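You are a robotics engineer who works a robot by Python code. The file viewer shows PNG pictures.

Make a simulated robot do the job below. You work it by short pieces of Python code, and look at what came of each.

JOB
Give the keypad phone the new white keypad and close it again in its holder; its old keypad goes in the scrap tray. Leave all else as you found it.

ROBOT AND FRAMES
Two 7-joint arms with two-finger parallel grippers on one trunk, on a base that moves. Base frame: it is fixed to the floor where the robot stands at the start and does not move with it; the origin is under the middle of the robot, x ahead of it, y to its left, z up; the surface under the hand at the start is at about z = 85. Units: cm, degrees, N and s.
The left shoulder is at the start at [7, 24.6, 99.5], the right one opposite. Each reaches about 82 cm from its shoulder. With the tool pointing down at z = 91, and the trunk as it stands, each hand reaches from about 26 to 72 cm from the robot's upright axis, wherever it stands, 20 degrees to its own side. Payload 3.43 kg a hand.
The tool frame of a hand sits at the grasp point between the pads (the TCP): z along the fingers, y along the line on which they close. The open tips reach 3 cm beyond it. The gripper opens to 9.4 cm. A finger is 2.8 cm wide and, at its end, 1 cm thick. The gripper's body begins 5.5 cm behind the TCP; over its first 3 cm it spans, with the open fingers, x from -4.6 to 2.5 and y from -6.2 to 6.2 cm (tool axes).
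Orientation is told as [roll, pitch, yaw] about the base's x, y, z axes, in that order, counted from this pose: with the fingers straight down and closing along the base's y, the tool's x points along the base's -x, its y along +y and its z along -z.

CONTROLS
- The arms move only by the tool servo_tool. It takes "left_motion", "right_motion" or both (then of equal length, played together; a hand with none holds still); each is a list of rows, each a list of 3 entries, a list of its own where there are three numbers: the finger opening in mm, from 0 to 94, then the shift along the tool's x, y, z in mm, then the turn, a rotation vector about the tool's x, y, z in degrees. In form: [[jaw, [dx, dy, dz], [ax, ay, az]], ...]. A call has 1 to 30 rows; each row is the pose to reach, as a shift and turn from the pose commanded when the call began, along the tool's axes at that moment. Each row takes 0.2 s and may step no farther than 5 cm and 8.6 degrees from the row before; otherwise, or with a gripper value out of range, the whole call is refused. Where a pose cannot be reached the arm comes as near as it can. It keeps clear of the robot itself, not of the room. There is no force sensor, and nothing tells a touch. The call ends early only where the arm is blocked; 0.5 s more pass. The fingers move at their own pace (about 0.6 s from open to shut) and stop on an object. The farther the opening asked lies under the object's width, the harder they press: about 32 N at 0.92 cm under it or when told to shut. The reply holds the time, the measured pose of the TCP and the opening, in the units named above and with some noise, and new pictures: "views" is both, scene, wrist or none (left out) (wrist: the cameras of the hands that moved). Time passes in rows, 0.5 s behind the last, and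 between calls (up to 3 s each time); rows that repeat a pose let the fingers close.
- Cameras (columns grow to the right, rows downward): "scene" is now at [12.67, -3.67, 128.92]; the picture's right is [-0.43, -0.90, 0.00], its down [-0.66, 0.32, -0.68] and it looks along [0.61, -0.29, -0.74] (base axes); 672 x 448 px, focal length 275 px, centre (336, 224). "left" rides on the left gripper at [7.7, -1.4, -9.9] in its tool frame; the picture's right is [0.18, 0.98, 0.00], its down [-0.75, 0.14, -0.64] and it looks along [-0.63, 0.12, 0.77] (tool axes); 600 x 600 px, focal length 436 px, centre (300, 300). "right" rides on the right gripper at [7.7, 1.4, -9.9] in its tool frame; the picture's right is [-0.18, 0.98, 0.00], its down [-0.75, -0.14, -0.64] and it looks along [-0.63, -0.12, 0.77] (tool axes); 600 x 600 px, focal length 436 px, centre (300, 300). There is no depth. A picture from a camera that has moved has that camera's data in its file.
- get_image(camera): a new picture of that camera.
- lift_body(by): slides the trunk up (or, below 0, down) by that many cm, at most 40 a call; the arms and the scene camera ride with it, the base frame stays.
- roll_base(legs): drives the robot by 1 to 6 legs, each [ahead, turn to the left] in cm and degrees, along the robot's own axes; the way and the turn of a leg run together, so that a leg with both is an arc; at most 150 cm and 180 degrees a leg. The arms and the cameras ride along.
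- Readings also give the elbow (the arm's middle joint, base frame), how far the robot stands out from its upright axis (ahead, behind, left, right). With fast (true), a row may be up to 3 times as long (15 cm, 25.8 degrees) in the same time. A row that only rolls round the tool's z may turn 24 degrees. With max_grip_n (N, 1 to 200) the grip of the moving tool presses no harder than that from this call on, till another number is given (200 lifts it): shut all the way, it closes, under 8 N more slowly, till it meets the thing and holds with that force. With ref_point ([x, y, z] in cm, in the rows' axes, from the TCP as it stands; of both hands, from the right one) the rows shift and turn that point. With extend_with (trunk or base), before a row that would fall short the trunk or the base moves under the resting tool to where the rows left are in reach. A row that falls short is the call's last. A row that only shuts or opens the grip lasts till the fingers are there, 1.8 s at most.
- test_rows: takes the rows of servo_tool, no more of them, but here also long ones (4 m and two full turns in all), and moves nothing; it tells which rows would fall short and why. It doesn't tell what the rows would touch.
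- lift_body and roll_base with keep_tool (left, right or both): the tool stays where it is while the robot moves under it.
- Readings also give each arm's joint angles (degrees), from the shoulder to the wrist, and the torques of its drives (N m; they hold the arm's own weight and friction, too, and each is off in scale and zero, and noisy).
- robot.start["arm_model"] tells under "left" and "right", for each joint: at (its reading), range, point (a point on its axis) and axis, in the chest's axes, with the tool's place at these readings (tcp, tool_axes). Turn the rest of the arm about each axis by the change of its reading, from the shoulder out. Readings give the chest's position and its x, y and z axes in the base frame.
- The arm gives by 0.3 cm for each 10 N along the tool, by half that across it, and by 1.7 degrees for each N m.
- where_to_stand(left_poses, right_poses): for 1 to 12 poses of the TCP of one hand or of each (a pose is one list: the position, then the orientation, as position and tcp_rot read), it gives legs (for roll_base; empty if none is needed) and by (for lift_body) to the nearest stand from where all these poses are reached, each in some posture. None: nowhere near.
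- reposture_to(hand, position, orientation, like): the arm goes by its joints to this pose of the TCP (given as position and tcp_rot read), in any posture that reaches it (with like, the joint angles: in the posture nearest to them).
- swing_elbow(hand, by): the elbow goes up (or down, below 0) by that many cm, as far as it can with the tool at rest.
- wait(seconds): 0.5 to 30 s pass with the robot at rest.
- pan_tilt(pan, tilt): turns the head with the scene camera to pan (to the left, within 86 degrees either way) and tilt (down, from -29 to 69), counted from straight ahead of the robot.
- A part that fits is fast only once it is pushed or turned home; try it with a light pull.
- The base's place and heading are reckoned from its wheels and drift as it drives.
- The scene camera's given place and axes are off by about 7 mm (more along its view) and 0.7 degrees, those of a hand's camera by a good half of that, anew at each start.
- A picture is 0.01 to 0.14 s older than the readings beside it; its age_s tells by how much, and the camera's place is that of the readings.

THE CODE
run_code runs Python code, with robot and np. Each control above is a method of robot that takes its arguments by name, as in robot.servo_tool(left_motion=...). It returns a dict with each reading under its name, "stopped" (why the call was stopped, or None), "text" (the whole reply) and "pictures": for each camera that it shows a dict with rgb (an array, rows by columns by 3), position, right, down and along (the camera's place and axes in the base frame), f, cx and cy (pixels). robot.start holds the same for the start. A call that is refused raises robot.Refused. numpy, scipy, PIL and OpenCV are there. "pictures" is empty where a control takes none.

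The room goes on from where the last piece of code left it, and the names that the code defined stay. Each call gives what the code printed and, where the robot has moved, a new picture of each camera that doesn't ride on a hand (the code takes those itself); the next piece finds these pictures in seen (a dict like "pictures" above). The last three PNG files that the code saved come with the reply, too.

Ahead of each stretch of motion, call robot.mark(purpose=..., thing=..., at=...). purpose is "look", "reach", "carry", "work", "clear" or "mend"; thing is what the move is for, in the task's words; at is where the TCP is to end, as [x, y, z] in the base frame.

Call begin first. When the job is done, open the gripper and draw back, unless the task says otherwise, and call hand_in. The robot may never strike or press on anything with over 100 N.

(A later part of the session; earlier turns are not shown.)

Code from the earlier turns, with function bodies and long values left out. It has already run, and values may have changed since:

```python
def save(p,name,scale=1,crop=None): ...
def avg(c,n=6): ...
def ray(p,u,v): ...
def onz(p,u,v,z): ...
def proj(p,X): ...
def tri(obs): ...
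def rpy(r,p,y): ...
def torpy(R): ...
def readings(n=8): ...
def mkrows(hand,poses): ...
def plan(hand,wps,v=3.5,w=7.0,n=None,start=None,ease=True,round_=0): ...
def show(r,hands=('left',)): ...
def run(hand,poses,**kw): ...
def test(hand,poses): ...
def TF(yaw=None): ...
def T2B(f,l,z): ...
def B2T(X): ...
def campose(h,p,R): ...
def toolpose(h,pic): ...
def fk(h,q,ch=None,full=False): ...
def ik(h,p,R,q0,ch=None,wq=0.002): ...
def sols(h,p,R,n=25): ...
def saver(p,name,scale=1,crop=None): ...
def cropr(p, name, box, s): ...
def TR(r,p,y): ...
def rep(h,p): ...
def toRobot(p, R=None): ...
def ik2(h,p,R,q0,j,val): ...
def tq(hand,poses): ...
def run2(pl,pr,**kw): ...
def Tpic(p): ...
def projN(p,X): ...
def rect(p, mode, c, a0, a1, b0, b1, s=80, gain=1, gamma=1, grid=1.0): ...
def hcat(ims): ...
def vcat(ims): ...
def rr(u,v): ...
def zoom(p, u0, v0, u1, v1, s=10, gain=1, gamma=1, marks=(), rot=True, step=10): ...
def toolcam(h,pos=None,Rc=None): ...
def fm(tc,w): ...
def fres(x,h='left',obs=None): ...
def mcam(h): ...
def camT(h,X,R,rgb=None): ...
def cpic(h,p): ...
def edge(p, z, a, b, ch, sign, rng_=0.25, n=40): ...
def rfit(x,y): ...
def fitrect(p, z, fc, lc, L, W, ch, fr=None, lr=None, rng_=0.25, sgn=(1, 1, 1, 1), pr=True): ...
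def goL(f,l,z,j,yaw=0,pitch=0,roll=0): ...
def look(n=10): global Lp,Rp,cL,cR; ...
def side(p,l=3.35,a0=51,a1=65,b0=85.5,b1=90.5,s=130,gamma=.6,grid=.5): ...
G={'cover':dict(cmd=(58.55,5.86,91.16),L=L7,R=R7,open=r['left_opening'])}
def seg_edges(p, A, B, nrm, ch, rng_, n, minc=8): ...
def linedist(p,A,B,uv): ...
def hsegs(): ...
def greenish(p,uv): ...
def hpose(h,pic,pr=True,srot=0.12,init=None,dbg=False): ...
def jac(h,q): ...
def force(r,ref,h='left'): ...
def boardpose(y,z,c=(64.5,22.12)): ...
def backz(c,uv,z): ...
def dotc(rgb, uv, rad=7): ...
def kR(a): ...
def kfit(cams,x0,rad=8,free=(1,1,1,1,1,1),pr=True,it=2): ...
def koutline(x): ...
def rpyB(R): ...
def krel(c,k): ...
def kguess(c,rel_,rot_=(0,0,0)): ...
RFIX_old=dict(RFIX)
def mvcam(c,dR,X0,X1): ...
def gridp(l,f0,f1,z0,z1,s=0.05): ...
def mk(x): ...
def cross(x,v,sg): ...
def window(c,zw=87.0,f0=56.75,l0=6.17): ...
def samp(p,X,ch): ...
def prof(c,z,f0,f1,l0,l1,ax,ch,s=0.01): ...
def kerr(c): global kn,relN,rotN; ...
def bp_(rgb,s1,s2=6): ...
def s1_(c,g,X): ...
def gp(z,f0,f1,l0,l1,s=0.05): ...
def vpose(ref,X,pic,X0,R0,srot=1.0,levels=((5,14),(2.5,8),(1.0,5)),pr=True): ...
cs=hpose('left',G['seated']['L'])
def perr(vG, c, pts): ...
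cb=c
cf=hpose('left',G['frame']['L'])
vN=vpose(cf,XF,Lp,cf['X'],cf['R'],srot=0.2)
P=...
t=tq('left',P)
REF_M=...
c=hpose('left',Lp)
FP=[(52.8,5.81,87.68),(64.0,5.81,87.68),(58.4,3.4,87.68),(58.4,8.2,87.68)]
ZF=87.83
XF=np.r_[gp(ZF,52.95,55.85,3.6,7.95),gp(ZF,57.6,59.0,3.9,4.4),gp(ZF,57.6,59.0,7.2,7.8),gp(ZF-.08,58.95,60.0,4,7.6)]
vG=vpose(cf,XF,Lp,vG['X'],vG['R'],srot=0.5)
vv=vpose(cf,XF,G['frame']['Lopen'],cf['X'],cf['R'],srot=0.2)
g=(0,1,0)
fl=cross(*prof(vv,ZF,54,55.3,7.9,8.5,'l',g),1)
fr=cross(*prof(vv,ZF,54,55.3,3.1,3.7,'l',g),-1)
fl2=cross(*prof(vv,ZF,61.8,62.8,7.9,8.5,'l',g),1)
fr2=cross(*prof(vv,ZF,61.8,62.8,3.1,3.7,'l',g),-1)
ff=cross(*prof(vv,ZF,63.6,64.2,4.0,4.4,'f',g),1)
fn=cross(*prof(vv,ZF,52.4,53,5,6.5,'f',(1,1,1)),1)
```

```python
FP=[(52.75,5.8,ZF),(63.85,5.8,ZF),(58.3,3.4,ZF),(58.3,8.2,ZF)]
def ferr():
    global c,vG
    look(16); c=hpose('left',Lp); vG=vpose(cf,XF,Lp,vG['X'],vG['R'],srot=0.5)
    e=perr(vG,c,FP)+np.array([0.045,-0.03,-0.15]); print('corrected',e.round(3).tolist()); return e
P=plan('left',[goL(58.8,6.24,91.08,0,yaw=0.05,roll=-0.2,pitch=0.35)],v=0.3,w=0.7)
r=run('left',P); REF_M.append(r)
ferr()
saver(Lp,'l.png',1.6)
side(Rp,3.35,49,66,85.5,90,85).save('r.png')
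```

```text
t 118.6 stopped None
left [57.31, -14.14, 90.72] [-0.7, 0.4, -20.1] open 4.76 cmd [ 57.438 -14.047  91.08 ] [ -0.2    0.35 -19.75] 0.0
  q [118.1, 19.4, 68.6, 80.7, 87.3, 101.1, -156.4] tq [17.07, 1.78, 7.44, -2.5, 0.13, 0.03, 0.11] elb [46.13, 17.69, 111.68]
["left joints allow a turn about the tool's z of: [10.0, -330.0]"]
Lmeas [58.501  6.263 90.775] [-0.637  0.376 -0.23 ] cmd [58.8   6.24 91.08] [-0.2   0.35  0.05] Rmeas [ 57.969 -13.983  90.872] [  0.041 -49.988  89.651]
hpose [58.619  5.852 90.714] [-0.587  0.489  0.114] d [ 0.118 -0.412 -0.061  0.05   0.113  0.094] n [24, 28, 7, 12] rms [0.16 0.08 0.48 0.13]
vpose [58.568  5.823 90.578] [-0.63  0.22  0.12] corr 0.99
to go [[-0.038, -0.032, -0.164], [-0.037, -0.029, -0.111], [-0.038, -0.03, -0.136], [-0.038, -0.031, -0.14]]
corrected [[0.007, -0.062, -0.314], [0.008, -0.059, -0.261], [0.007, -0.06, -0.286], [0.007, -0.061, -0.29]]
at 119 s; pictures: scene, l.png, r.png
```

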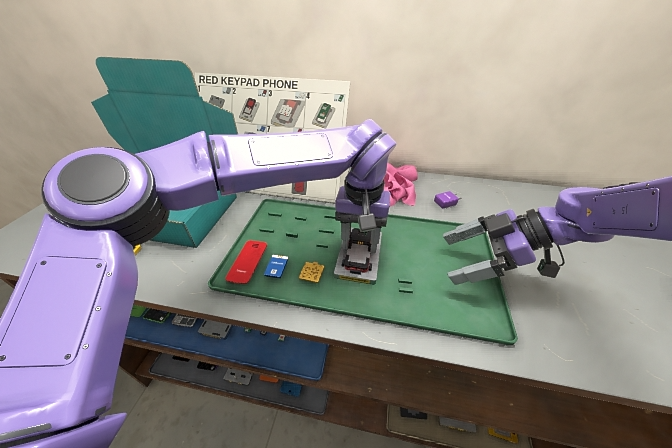

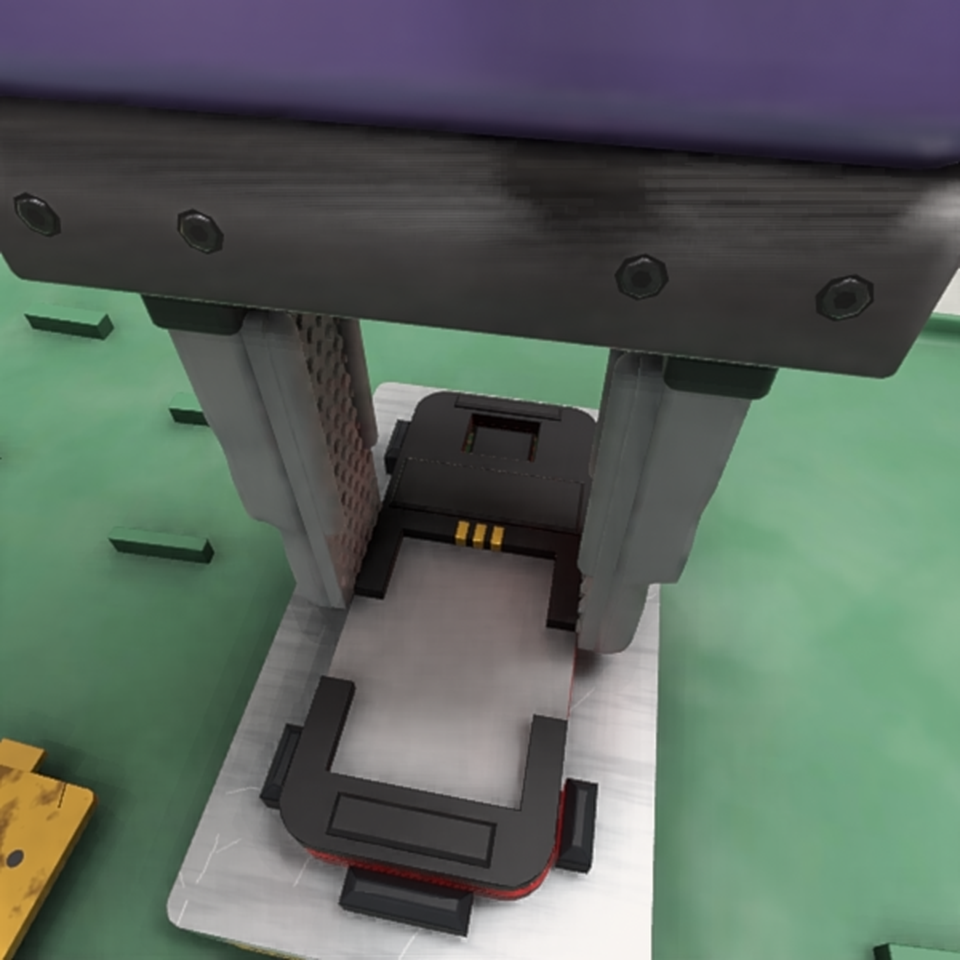

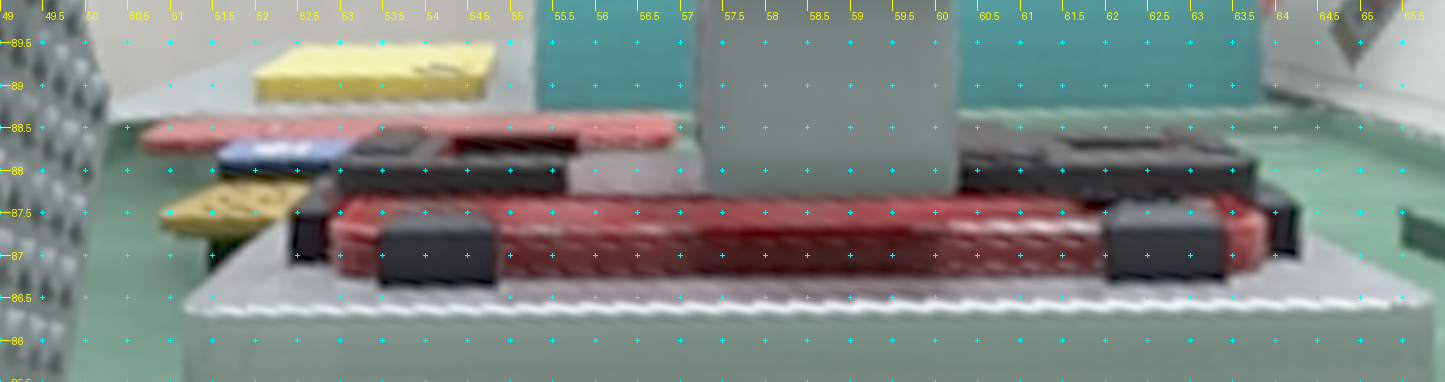

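```python
P=[goL(58.8,6.19,z,0,yaw=0.05,roll=-0.2,pitch=0.25) for z in (91.0,90.88,90.76,90.68)]
r=run('left',P); force(r,REF_M)
ferr()
saver(Lp,'l.png',1.6)
side(Rp,3.35,51,65,86,89,100).save('r.png')
```

```text
t 119.5 stopped None
left [57.26, -14.05, 90.51] [-0.4, 0.3, -20.2] open 4.76 cmd [ 57.421 -14.094  90.68 ] [ -0.2    0.25 -19.75] 0
  q [117.9, 19.4, 68.6, 80.8, 87.2, 100.9, -156.3] tq [16.2, 0.69, 6.96, -2.85, 0.15, 0.04, 0.11] elb [46.23, 18.04, 111.63]
["left joints allow a turn about the tool's z of: [10.0, -330.0]"]
force by the arm (f,l,z) [ 3.5 -2.9 -3. ]
Lmeas [58.647  6.106 90.689] [-0.626  0.352 -0.292] cmd [58.8   6.19 90.68] [-0.2   0.25  0.05] Rmeas [ 57.947 -13.981  90.883] [  0.015 -49.993  89.671]
hpose [58.63   5.849 90.57 ] [-0.533  0.435  0.137] d [-0.017 -0.257 -0.118  0.093  0.083  0.178] n [26, 27, 7, 23] rms [0.15 0.12 0.39 0.12]
vpose [58.568  5.825 90.577] [-0.67  0.2   0.12] corr 0.99
to go [[-0.052, -0.028, -0.018], [-0.051, -0.032, 0.028], [-0.052, -0.03, 0.011], [-0.05, -0.03, -0.0]]
corrected [[-0.007, -0.058, -0.168], [-0.006, -0.062, -0.122], [-0.007, -0.06, -0.139], [-0.005, -0.06, -0.15]]
at 120 s; pictures: scene, l.png, r.png
```

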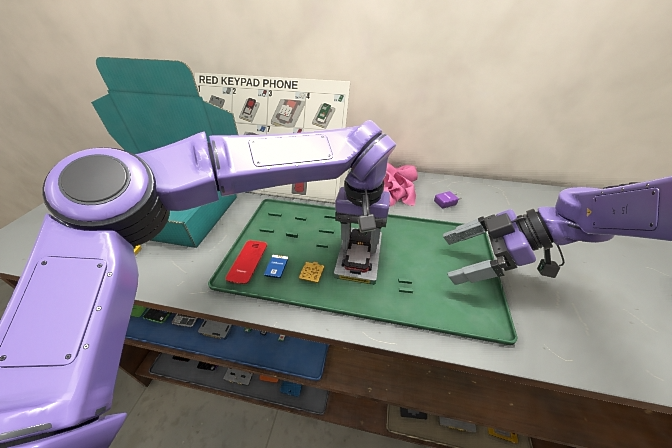

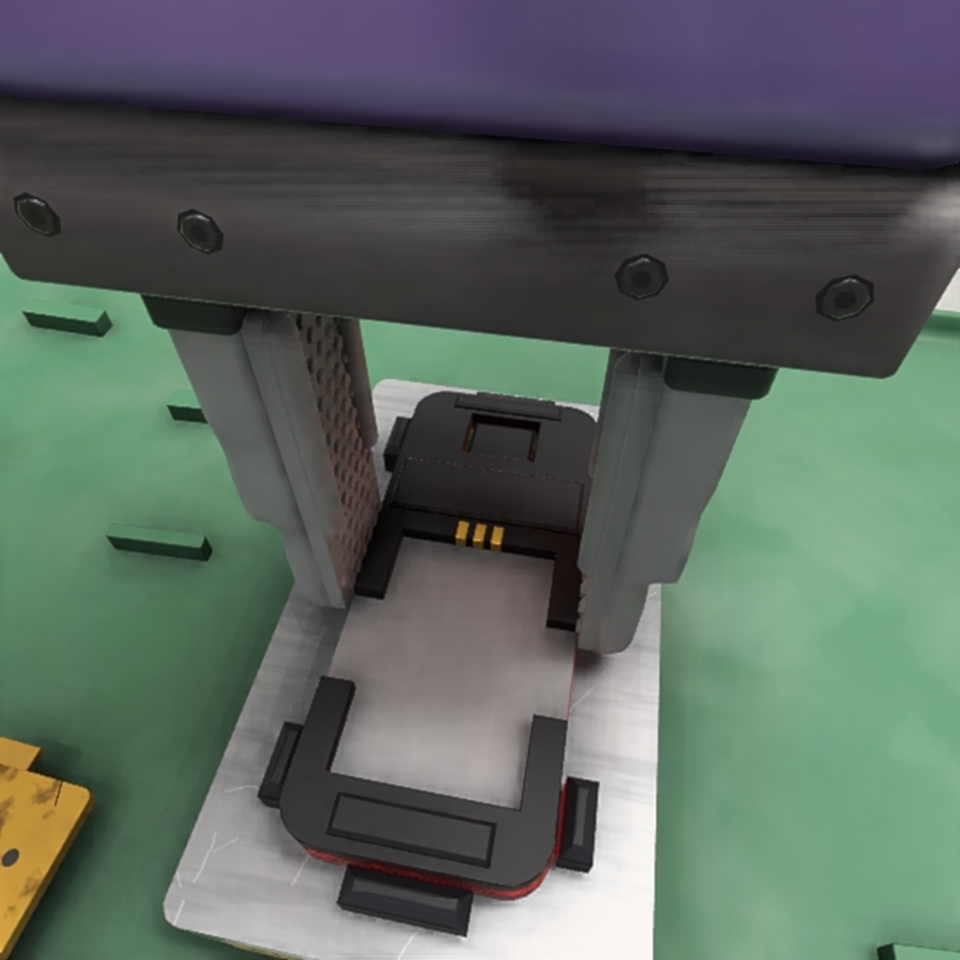

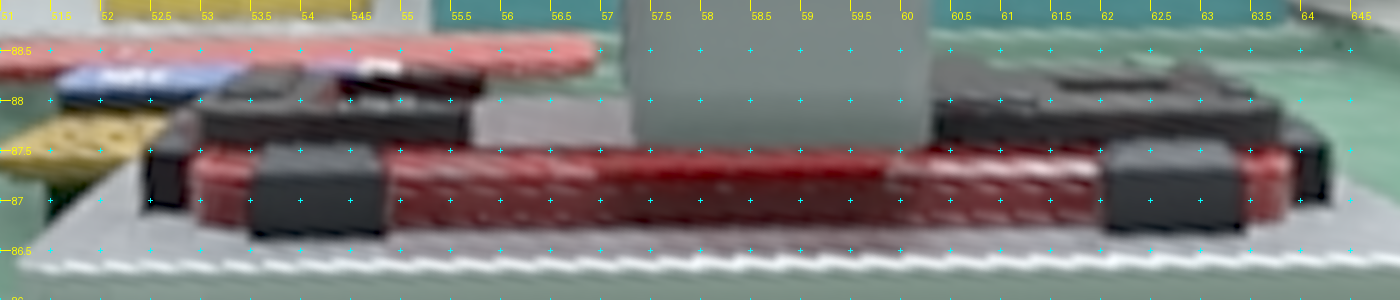

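```python
robot.mark(purpose='work',thing='middle frame: press home',at=list(T2B(58.8,6.12,90.2)))
P=[goL(58.8,6.12,z,0,yaw=0.05,roll=-0.1,pitch=0.2) for z in (90.72,90.66,90.5,90.35,90.2)]
r=run('left',P,max_grip_n=30); force(r,REF_M)
ferr()
saver(Lp,'l.png',1.6)
side(Rp,3.35,51,65,86,89,100).save('r.png')
```

```text
t 120.8 stopped None
left [57.12, -14.16, 90.49] [-0.4, 0.1, -20.0] open 4.73 cmd [ 57.397 -14.16   90.2  ] [ -0.1    0.2  -19.75] 0
  q [117.8, 19.2, 68.5, 80.7, 87.0, 100.6, -155.9] tq [12.72, 0.34, 4.68, -0.68, 0.33, 0.08, 0.13] elb [46.35, 17.45, 111.63]
["left joints allow a turn about the tool's z of: [10.0, -330.0]"]
force by the arm (f,l,z) [-1.4 -0.4 -9.3]
Lmeas [58.668  6.03  90.557] [-0.424  0.102 -0.186] cmd [58.8   6.12 90.2 ] [-0.1   0.2   0.05] Rmeas [ 57.978 -13.918  90.918] [ -0.066 -49.962  89.727]
hpose [58.608  5.772 90.467] [-0.367  0.16   0.191] d [-0.059 -0.258 -0.091  0.057  0.058  0.127] n [25, 27, 8, 23] rms [0.07 0.1  0.07 0.09]
vpose [58.569  5.82  90.575] [-0.63  0.21  0.12] corr 0.99
to go [[-0.043, 0.042, 0.113], [-0.042, 0.029, 0.103], [-0.045, 0.036, 0.119], [-0.039, 0.036, 0.097]]
corrected [[0.002, 0.012, -0.037], [0.003, -0.001, -0.047], [-0.0, 0.006, -0.031], [0.006, 0.006, -0.053]]
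at 121 s; pictures: scene, l.png, r.png
```

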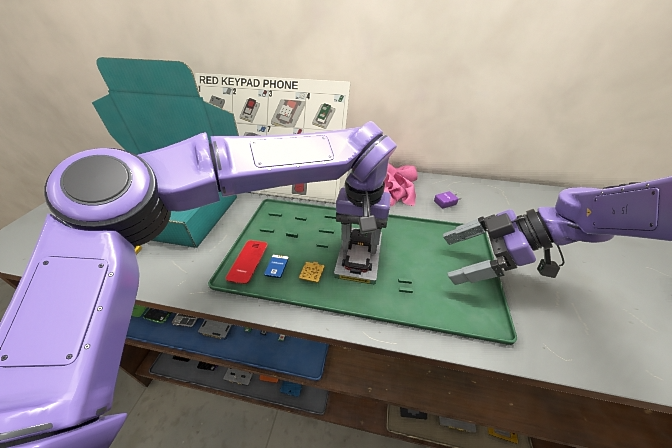

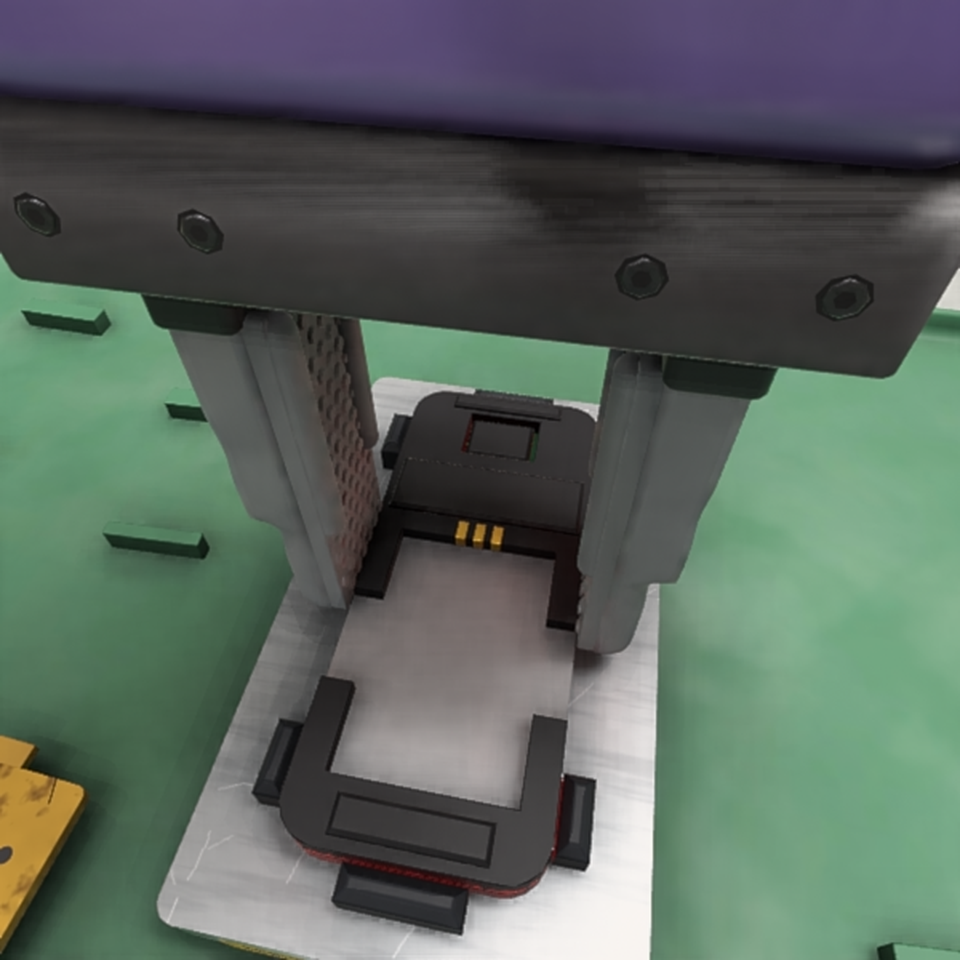

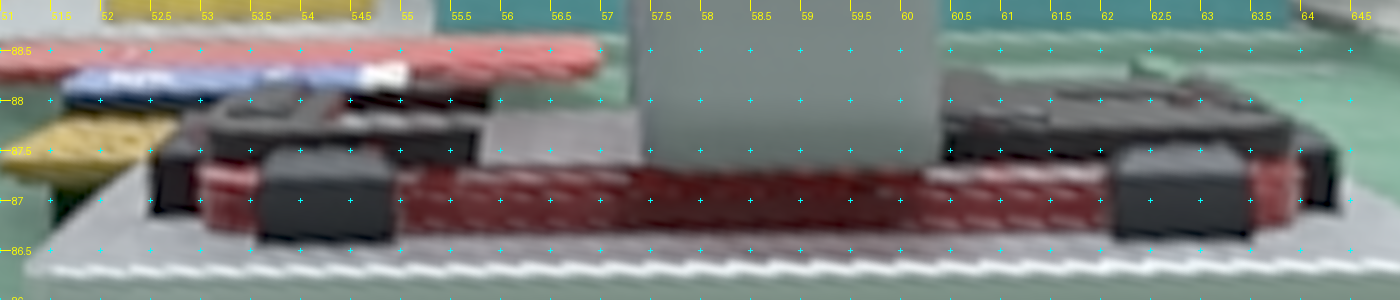

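```python
Rp_press=Rp
P=[goL(58.8,6.12,z,0,yaw=0.05,roll=-0.1,pitch=0.2) for z in (90.05,89.85)]
r=run('left',P); force(r,REF_M); ferr(); Rp_press2=Rp
robot.mark(purpose='work',thing='middle frame: check with a light pull',at=list(T2B(58.8,6.12,91.1)))
P=[goL(58.78,6.13,z,0,yaw=0.05,roll=-0.1,pitch=0.2) for z in (90.2,90.6,90.9,91.1)]
r=run('left',P); force(r,REF_M); ferr()
saver(Lp,'l.png',1.6)
vcat([side(x,3.35,51,65,86,89,100) for x in (Rp_press2,Rp)]).save('r.png')
```

```text
t 121.5 stopped None
left [57.11, -14.16, 90.49] [-0.4, 0.0, -20.0] open 4.73 cmd [ 57.397 -14.16   89.85 ] [ -0.1    0.2  -19.75] 0
  q [117.7, 19.2, 68.5, 80.7, 87.0, 100.6, -155.9] tq [8.11, -0.82, 2.4, 0.88, 0.5, 0.01, 0.11] elb [46.35, 17.45, 111.63]
["left joints allow a turn about the tool's z of: [10.0, -330.0]"]
force by the arm (f,l,z) [ -1.   -2.  -18.8]
Lmeas [58.663  6.027 90.548] [-0.415  0.022 -0.173] cmd [58.8   6.12 89.85] [-0.1   0.2   0.05] Rmeas [ 57.935 -13.921  90.939] [ -0.113 -49.963  89.771]
hpose [58.603  5.766 90.463] [-0.359  0.088  0.201] d [-0.06  -0.26  -0.086  0.056  0.067  0.124] n [24, 27, 8, 23] rms [0.06 0.09 0.11 0.09]
vpose [58.567  5.82  90.574] [-0.65  0.17  0.11] corr 0.99
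to go [[-0.04, 0.049, 0.119], [-0.039, 0.032, 0.103], [-0.043, 0.04, 0.123], [-0.036, 0.04, 0.099]]
corrected [[0.005, 0.019, -0.031], [0.006, 0.002, -0.047], [0.002, 0.01, -0.027], [0.009, 0.01, -0.051]]
t 122.8 stopped None
left [57.17, -14.29, 90.87] [-0.4, 0.3, -20.0] open 4.73 cmd [ 57.381 -14.143  91.1  ] [ -0.1    0.2  -19.75] 0
  q [118.1, 19.2, 68.6, 80.5, 87.2, 101.1, -156.3] tq [18.1, 1.81, 7.76, -2.78, 0.15, 0.09, 0.09] elb [46.29, 17.47, 112.04]
["left joints allow a turn about the tool's z of: [10.0, -330.0]"]
force by the arm (f,l,z) [-0.8  0.8  2. ]
Lmeas [58.673  6.123 90.919] [-0.461  0.299 -0.191] cmd [58.78  6.13 91.1 ] [-0.1   0.2   0.05] Rmeas [ 57.994 -14.069  90.852] [  0.014 -49.848  89.591]
hpose [58.62   5.725 90.761] [-0.442  0.354  0.151] d [-0.053 -0.398 -0.159  0.019  0.055  0.092] n [26, 28, 7, 10] rms [0.25 0.12 0.36 0.1 ]
vpose [58.564  5.818 90.576] [-0.6   0.15  0.12] corr 0.99
to go [[-0.046, 0.088, -0.205], [-0.046, 0.083, -0.166], [-0.047, 0.085, -0.179], [-0.045, 0.085, -0.192]]
corrected [[-0.001, 0.058, -0.355], [-0.001, 0.053, -0.316], [-0.002, 0.055, -0.329], [-0.0, 0.055, -0.342]]
at 123 s; pictures: scene, l.png, r.png
```

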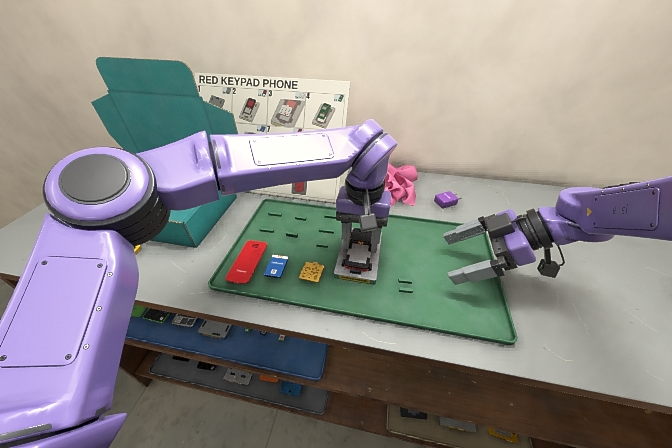

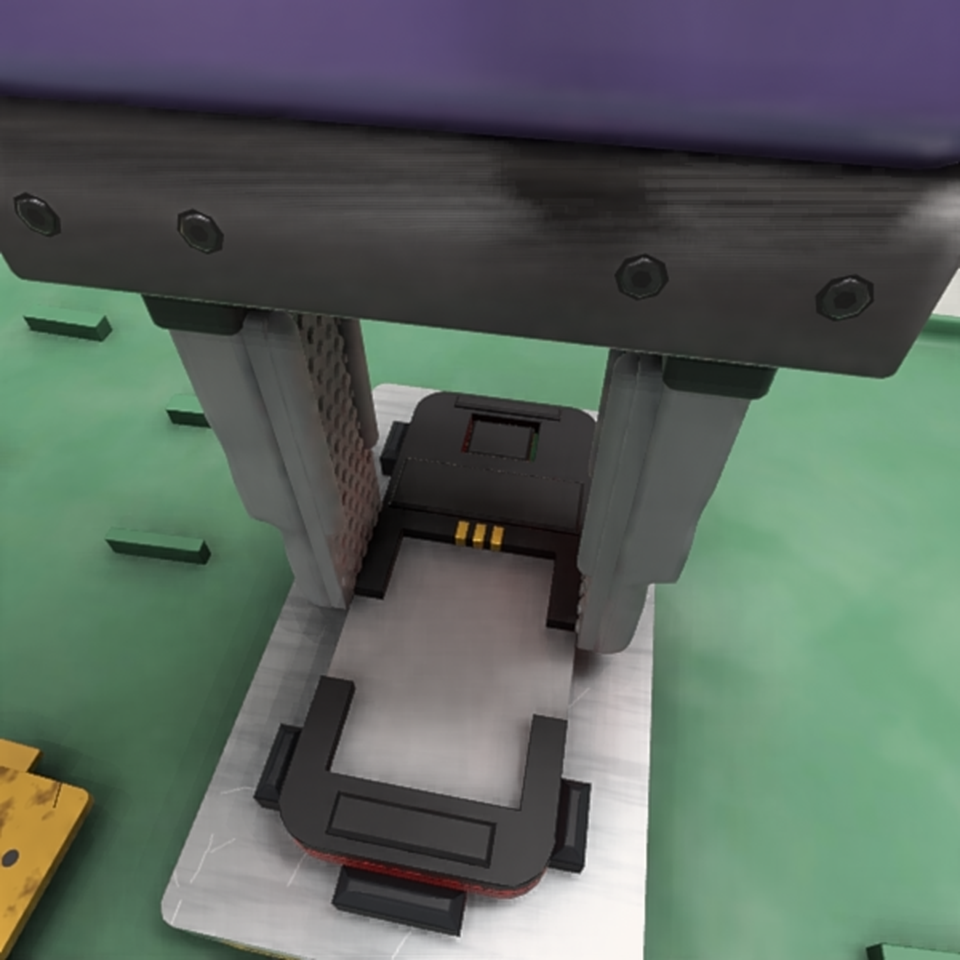

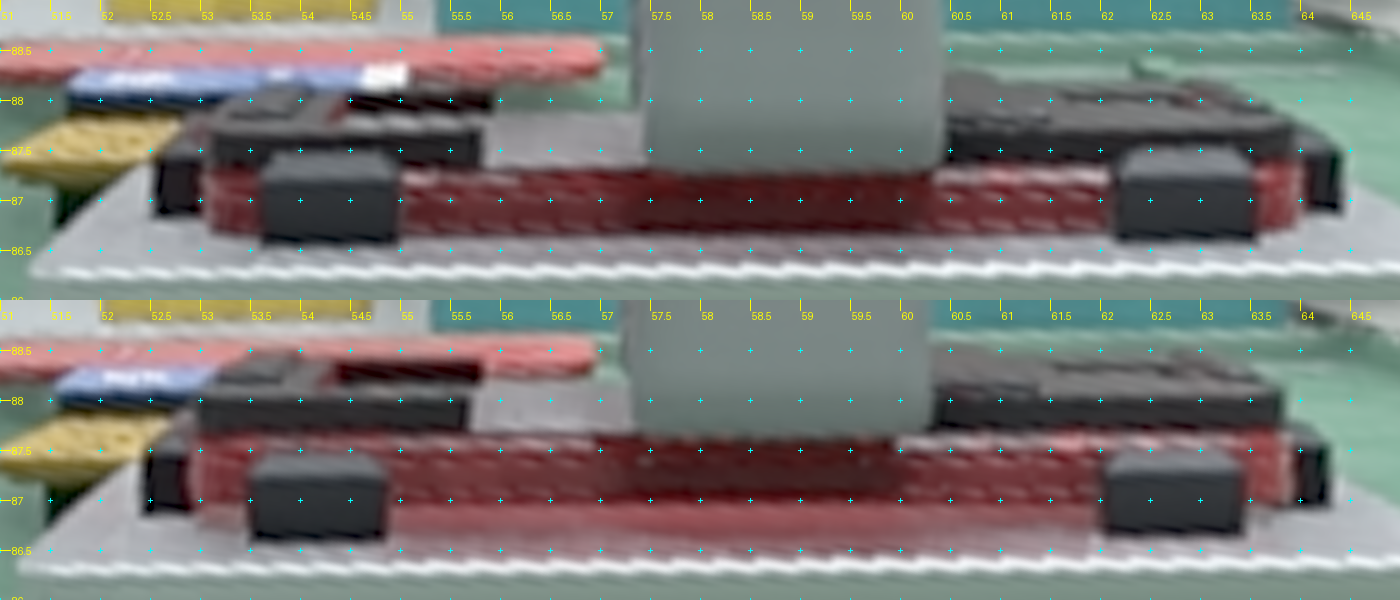

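```python
robot.mark(purpose='clear',thing='middle frame',at=list(T2B(58.8,6.14,90.66)))
P=[goL(58.8,6.14,z,0,yaw=0.05,roll=-0.1,pitch=0.2) for z in (90.92,90.74,90.64)]
P+=[goL(58.8,6.14,90.64,57,yaw=0.05,roll=-0.1,pitch=0.2)]
r=run('left',P)
ferr(); G['framein']=dict(L=Lp,R=Rp)
print(G['batt']['cmd'],G['batt']['rest'],G['batt']['open'])
q=dict(RFIX_old); q['rgb']=G['batt']['R']['rgb']
vcat([rect(q,'side',3.35,51,65,86,89,100,gamma=.6,grid=.5),side(Rp,3.35,51,65,86,89,100)]).save('r.png')
robot.mark(purpose='reach',thing='battery',at=list(T2B(51.6,21.9,89.88)))
P=plan('left',[goL(58.7,6.3,92.3,57,yaw=0.2),goL(57,10,93.2,52,yaw=0.7,pitch=-3),goL(52.3,20.5,92.8,43,yaw=2,pitch=-9.5),goL(51.6,21.9,92.2,43,yaw=2,pitch=-10),goL(51.6,21.9,90.9,43,yaw=2,pitch=-10)],v=3,w=4,round_=0.5)
t=tq('left',P); print(len(P),t)
if t.startswith('every'): r=run('left',P)
look()
saver(Lp,'l.png',1.6)
cbt=hpose('left',G['batt']['L'])
cO=cpic('left',G['batt']['Lopen']); print(cO['X'],torpy(cO['R']))
hcat([rect(cbt,'top',87.85,3,8.5,52.3,61,90,gamma=.6,grid=.5),rect(cL,'top',86.55,19,25,47,55.7,90,gamma=.6,grid=.5),rect(cO,'top',86.55,19,25,47,55.7,90,gamma=.6,grid=.5)]).save('c.png')
```

```text
t 123.9 stopped None
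left [57.2, -14.17, 90.37] [-0.4, 0.3, -20.0] open 5.73 cmd [ 57.404 -14.141  90.64 ] [ -0.1    0.2  -19.75] 57
  q [117.6, 19.2, 68.5, 80.6, 87.1, 100.6, -156.0] tq [17.05, 0.98, 7.61, -2.99, 0.16, 0.05, 0.08] elb [46.53, 17.45, 111.72]
["left joints allow a turn about the tool's z of: [10.0, -330.0]"]
Lmeas [58.825  6.129 90.306] [-0.552  0.308 -0.129] cmd [58.8   6.14 90.64] [-0.1   0.2   0.05] Rmeas [ 58.115 -14.01   90.838] [  0.121 -49.977  89.645]
hpose [58.737  5.743 90.27 ] [-0.355  0.39   0.187] d [-0.088 -0.386 -0.036  0.197  0.083  0.065] n [27, 21, 6, 28] rms [0.14 0.1  0.38 0.11]
vpose [58.705  5.836 90.383] [-0.67  0.41  0.24] corr 0.99
to go [[-0.033, 0.072, 0.114], [-0.033, 0.084, 0.112], [-0.031, 0.078, 0.127], [-0.035, 0.078, 0.1]]
corrected [[0.012, 0.042, -0.036], [0.012, 0.054, -0.038], [0.014, 0.048, -0.023], [0.01, 0.048, -0.05]]
(56.98, 5.82, 91.34) (51.6, 21.9, 89.78, 2) 3.3
9 every row is in reach
t 126.2 stopped None
left [55.68, 3.16, 90.63] [-0.1, -9.8, -18.2] open 4.3 cmd [55.968  3.126 90.9  ] [ -0.  -10.  -17.8] 43.0
  q [131.8, 55.8, 60.6, 117.6, 75.1, 96.4, -151.2] tq [11.95, -3.6, 7.67, -2.55, -0.06, -0.04, 0.12] elb [41.4, 36.07, 110.53]
["left joints allow a turn about the tool's z of: [20.0, -330.0]"]
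Lmeas [51.248 21.967 90.837] [-0.138 -9.954  1.573] cmd [51.6 21.9 90.9] [ -0. -10.   2.] Rmeas [ 58.096 -14.017  90.839] [  0.118 -49.983  89.644]
hpose [56.826  5.791 90.959] [ 0.286 -9.78  -0.058] d [-0.073  0.047 -0.185  0.352  0.081  0.129] n [25, 39, 34, 6] rms [0.17 0.13 0.85 0.14]
[51.448 22.078 89.51 ] [-0.107 -9.779  1.53 ]
at 126 s; pictures: scene, r.png, l.png, c.png
```

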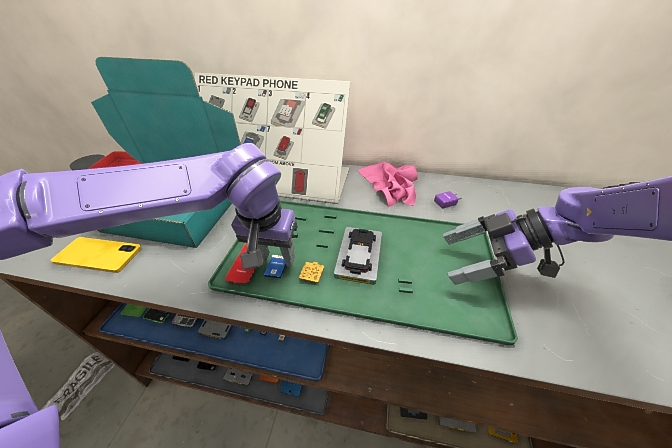

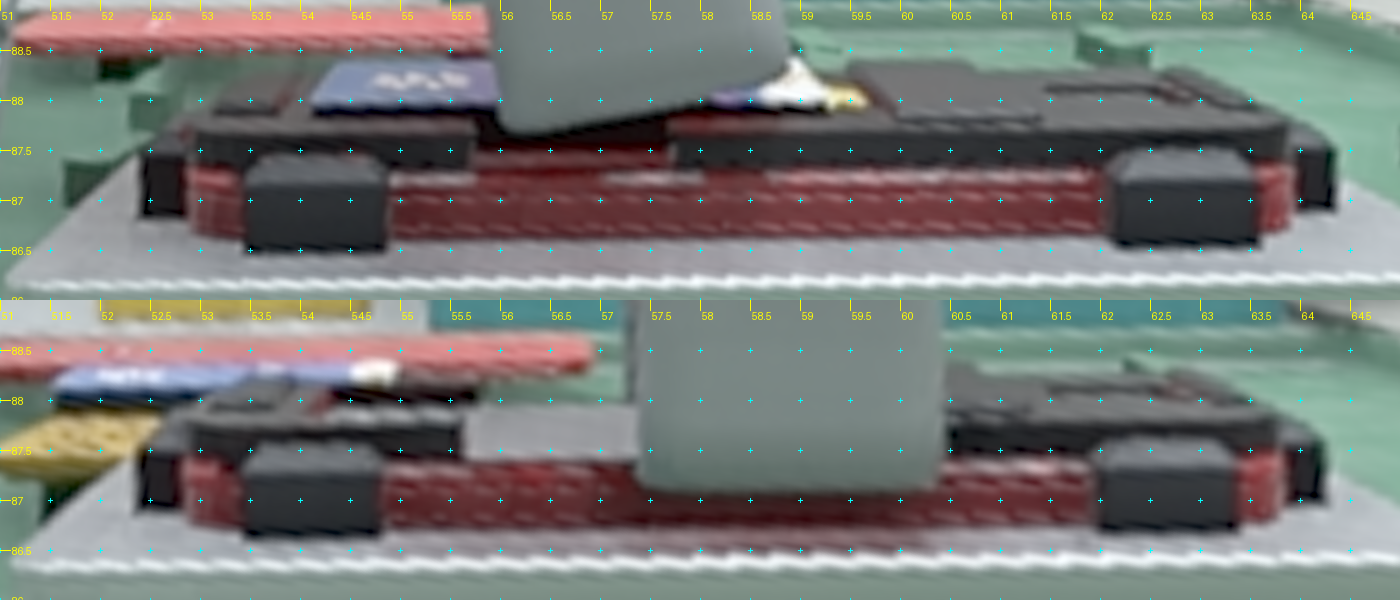

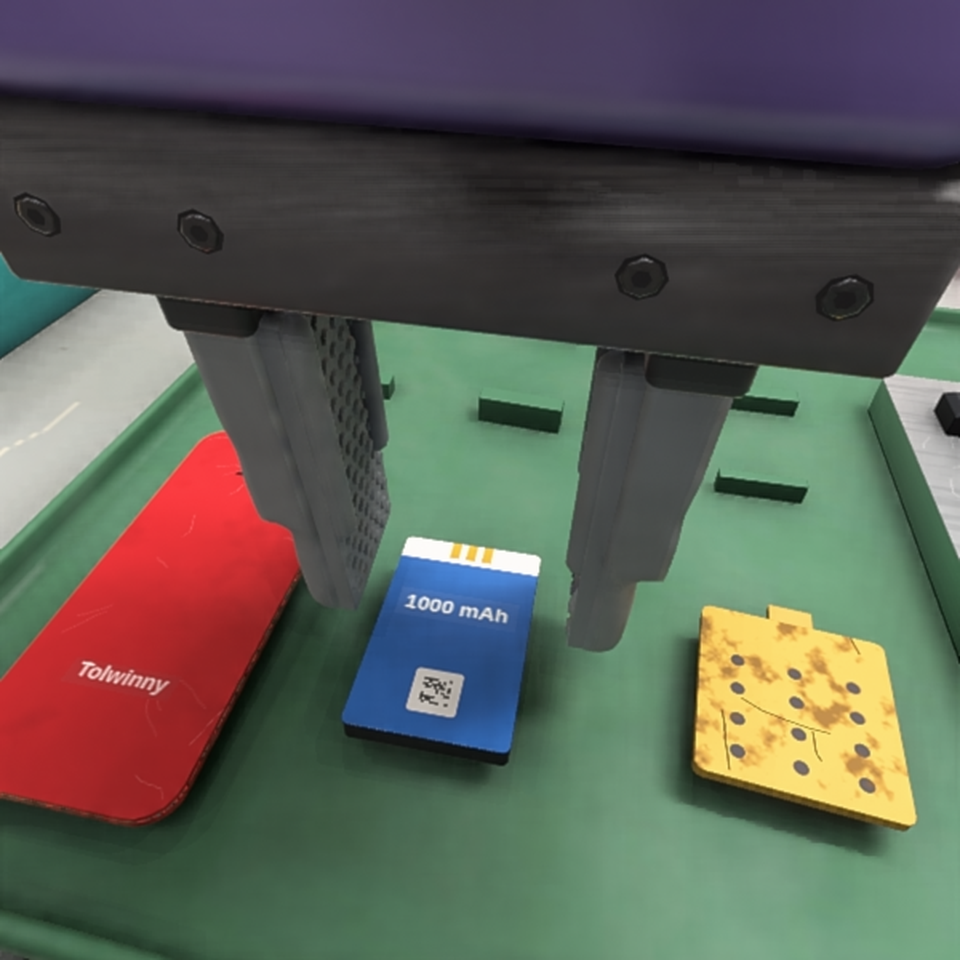

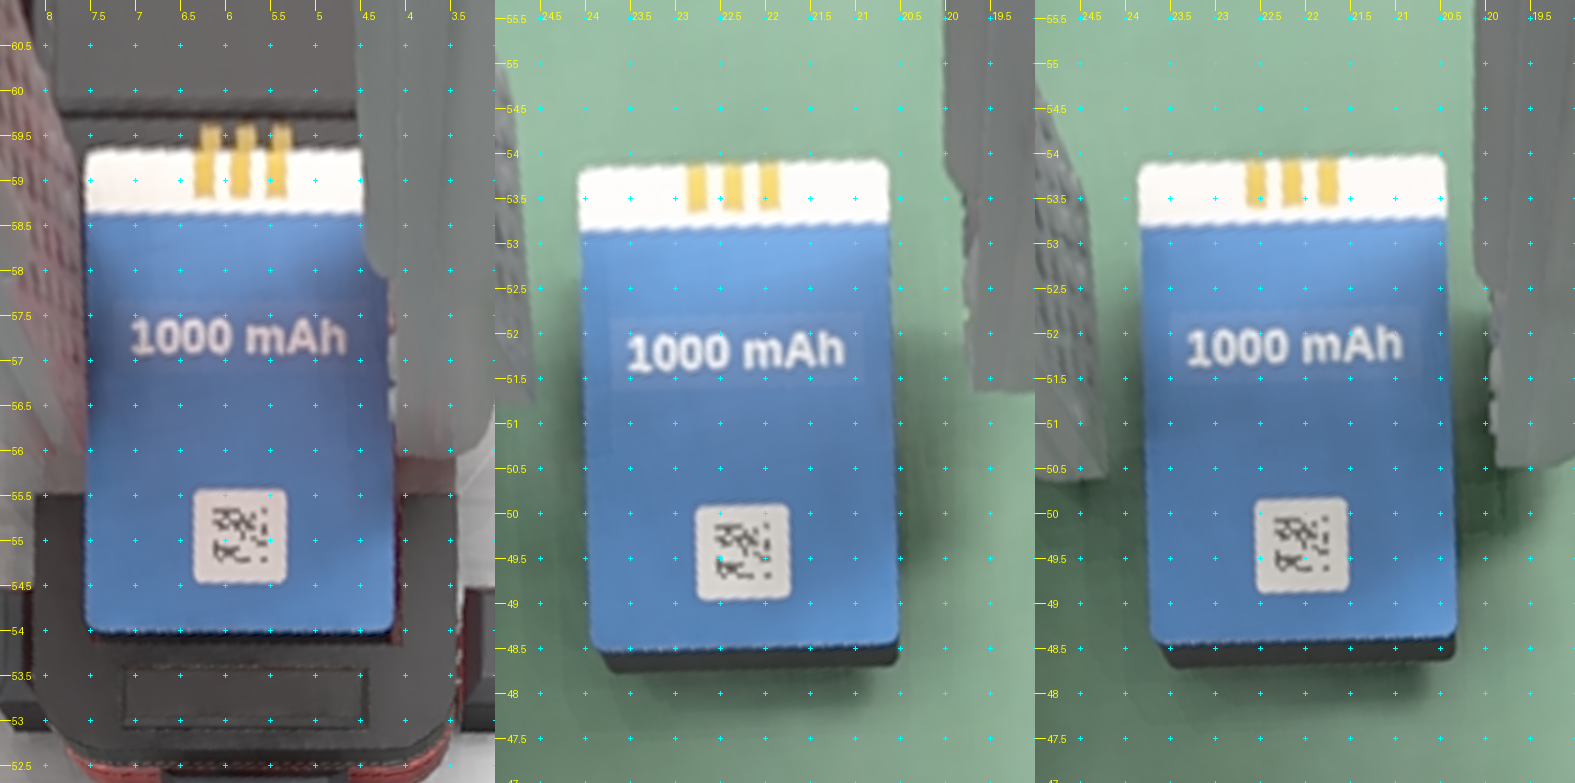

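```python
ZB=88.0
def battedges(cc,z):
    b=(-.3,0,1)
    L_=cross(*prof(cc,z,54.3,55.2,7.3,7.8,'l',b),-1); R_=cross(*prof(cc,z,54.3,55.2,3.85,4.4,'l',b),1)
    N_=cross(*prof(cc,z,53.7,54.2,4.6,7.0,'f',b),1); F_=cross(*prof(cc,z,59.0,59.6,6.6,7.2,'f',b),-1)
    print('z',z,'l %.3f W %.3f f %.3f L %.3f'%((L_+R_)/2,L_-R_,(N_+F_)/2,F_-N_))
for z in (87.85,88.0,88.1): battedges(cbt,z)
cfi=hpose('left',G['framein']['L'])
w=(1,1,1)
for z in (87.7,):
    print('bay near',cross(*prof(cfi,z,53.7,54.2,4.6,7.0,'f',w),1),'right',cross(*prof(cfi,z,54.3,55.3,3.8,4.3,'l',w),1),'left(top edge)',cross(*prof(cfi,z,54.3,55.3,7.47,7.7,'l',w),1))
XBt=gp(ZB,54.1,59.1,4.7,7.3)
vO=vpose(cbt,XBt,G['batt']['Lopen'],cbt['X'],cbt['R'],srot=0.2)
vN=vpose(cbt,XBt,Lp,cbt['X']+np.array([-0.15,-0.25,1.2]),cbt['R'],srot=0.2)
battedges(vN,ZB); battedges(vO,ZB)
hcat([rect(cbt,'top',ZB,3,8.5,52.3,61,100,gamma=.6,grid=.5),rect(vN,'top',ZB,3,8.5,52.3,61,100,gamma=.6,grid=.5),rect(cfi,'top',87.7,3,8.5,52.3,61,100,gamma=.5,grid=.5)]).save('c.png')
```

```text
z 87.85 l 5.837 W 3.427 f 56.656 L 5.343
z 88.0 l 5.814 W 3.383 f 56.533 L 5.274
z 88.1 l 5.800 W 3.353 f 56.452 L 5.230
hpose [58.737  5.743 90.27 ] [-0.355  0.39   0.187] d [-0.088 -0.386 -0.036  0.197  0.083  0.065] n [27, 21, 6, 28] rms [0.14 0.1  0.38 0.11]
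bay near 53.94389568186144 right 4.004753528830355 left(top edge) 7.496141849893153
vpose [56.867  5.813 90.797] [ 0.14 -9.61 -0.04] corr 0.96
vpose [56.79   5.504 92.028] [ 0.17 -9.75 -0.01] corr 0.96
z 88.0 l 5.815 W 3.369 f 56.531 L 5.257
z 88.0 l 5.814 W 3.369 f 56.528 L 5.250
at 126 s; pictures: c.png
```

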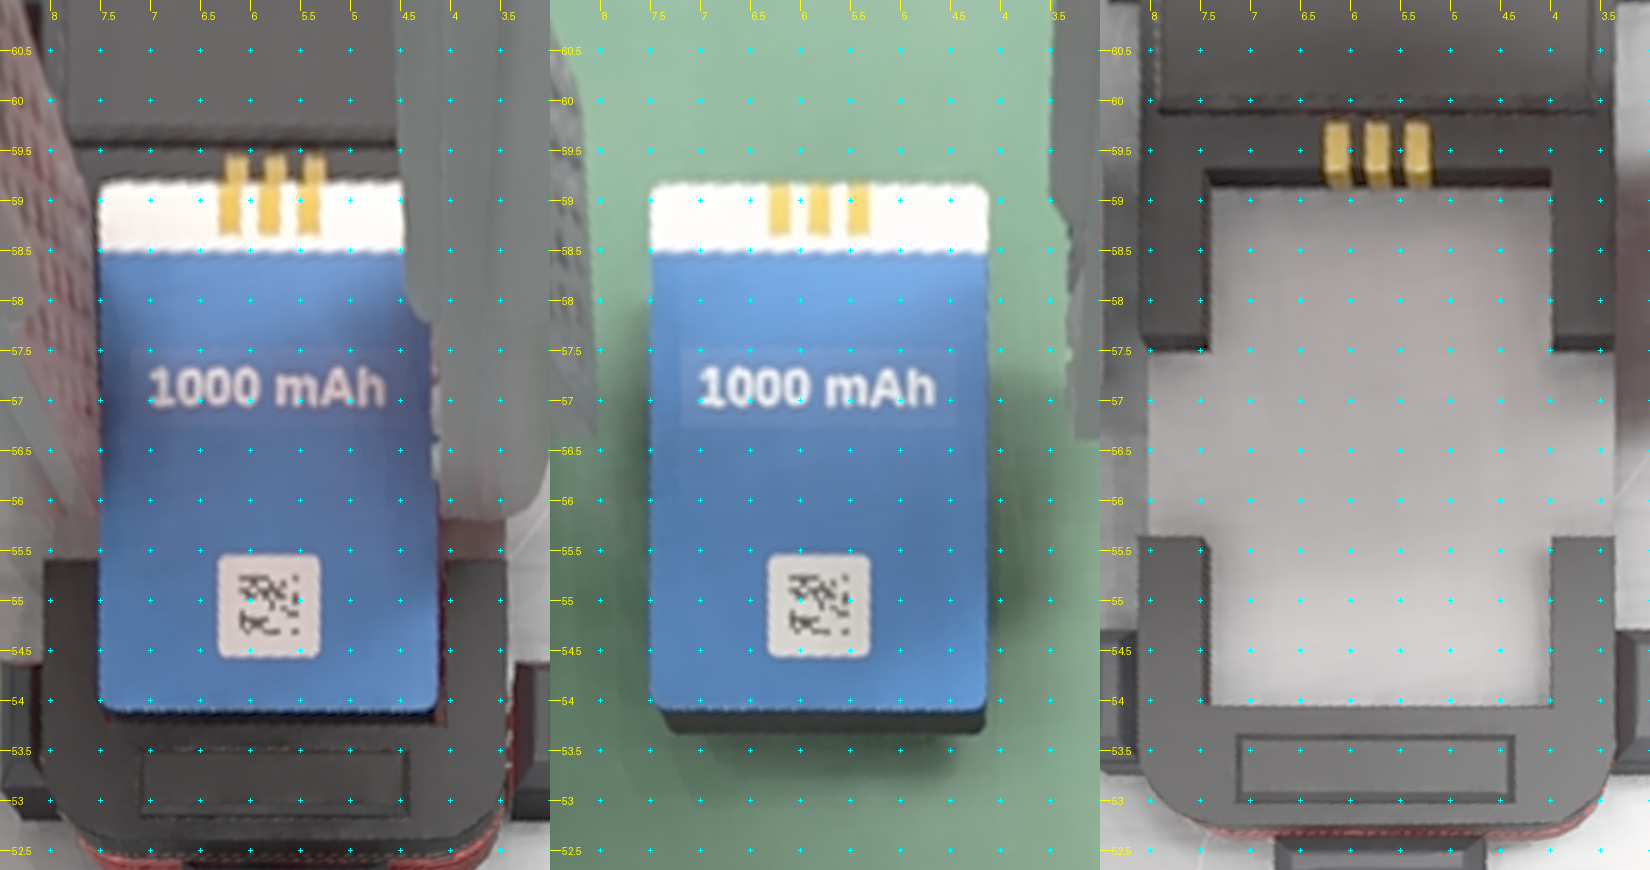

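```python
P=plan('left',[goL(51.62,22.08,89.86,43,yaw=1.95,pitch=-10)],v=0.5)
r=run('left',P)
look(); vN=vpose(cbt,XBt,Lp,cbt['X'],cbt['R'],srot=0.2); print(cbt['X'])
saver(Lp,'l.png',1.6)
```

```text
t 127.6 stopped None
left [55.88, 3.34, 89.49] [-0.1, -9.8, -18.2] open 4.3 cmd [56.048  3.289 89.86 ] [  0.   -10.   -17.85] 43.0
  q [130.7, 56.2, 59.9, 118.3, 74.3, 94.9, -150.2] tq [11.94, -3.07, 7.8, -2.31, 0.03, -0.08, 0.07] elb [41.8, 36.02, 110.31]
["left joints allow a turn about the tool's z of: [20.0, -330.0]"]
Lmeas [51.334 22.045 89.561] [-0.099 -9.912  1.606] cmd [51.62 22.08 89.86] [ -0.   -10.     1.95] Rmeas [ 58.088 -13.998  90.847] [  0.101 -49.97   89.666]
vpose [56.816  5.673 90.811] [ 0.02 -9.78 -0.03] corr 0.96
[56.826  5.791 90.959]
at 128 s; pictures: scene, l.png
```

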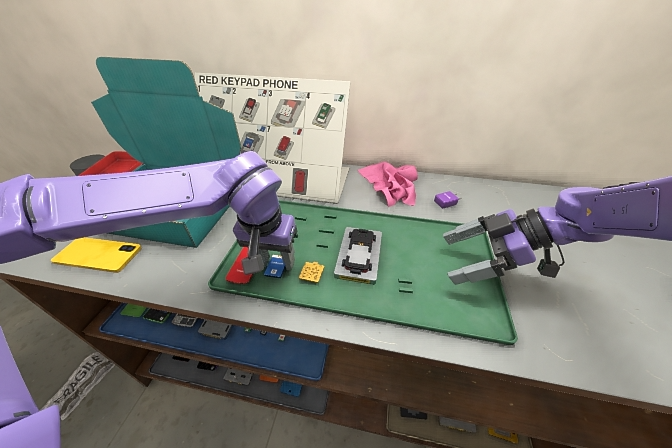

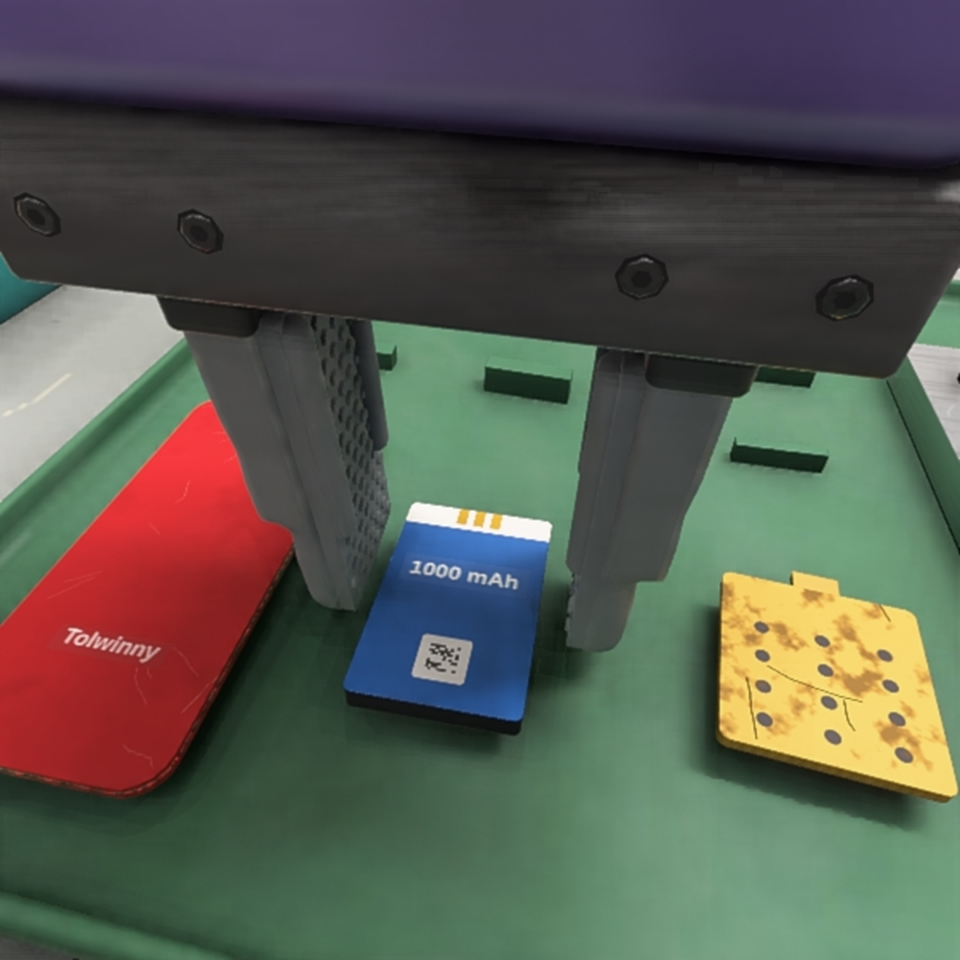

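```python
P=[goL(51.6,22.17,90.06,43,yaw=1.95,pitch=-10)]*2
r=run('left',P)
look(); vN=vpose(cbt,XBt,Lp,cbt['X'],cbt['R'],srot=0.2)
if 90.9<vN['X'][2]<91.03:
    r=run('left',[goL(51.6,22.17,90.06,0,yaw=1.95,pitch=-10)],max_grip_n=18)
    look(); vG=vpose(cbt,XBt,Lp,cbt['X'],cbt['R'],srot=1)
saver(Lp,'l.png',1.6)
```

```text
t 128.5 stopped None
left [55.77, 3.39, 89.65] [-0.1, -9.8, -18.2] open 4.3 cmd [56.059  3.38  90.06 ] [  0.   -10.   -17.85] 43
  q [131.1, 56.3, 59.9, 118.2, 74.4, 95.2, -150.5] tq [12.8, -3.7, 8.11, -2.36, 0.08, 0.06, 0.02] elb [41.77, 36.0, 110.14]
["left joints allow a turn about the tool's z of: [20.0, -330.0]"]
Lmeas [51.417 22.099 89.724] [-0.067 -9.861  1.636] cmd [51.6  22.17 90.06] [ -0.   -10.     1.95] Rmeas [ 58.101 -14.004  90.848] [  0.111 -49.975  89.658]
vpose [56.785  5.73  91.042] [ 0.1  -9.78  0.  ] corr 0.96
at 128 s; pictures: scene, l.png
```

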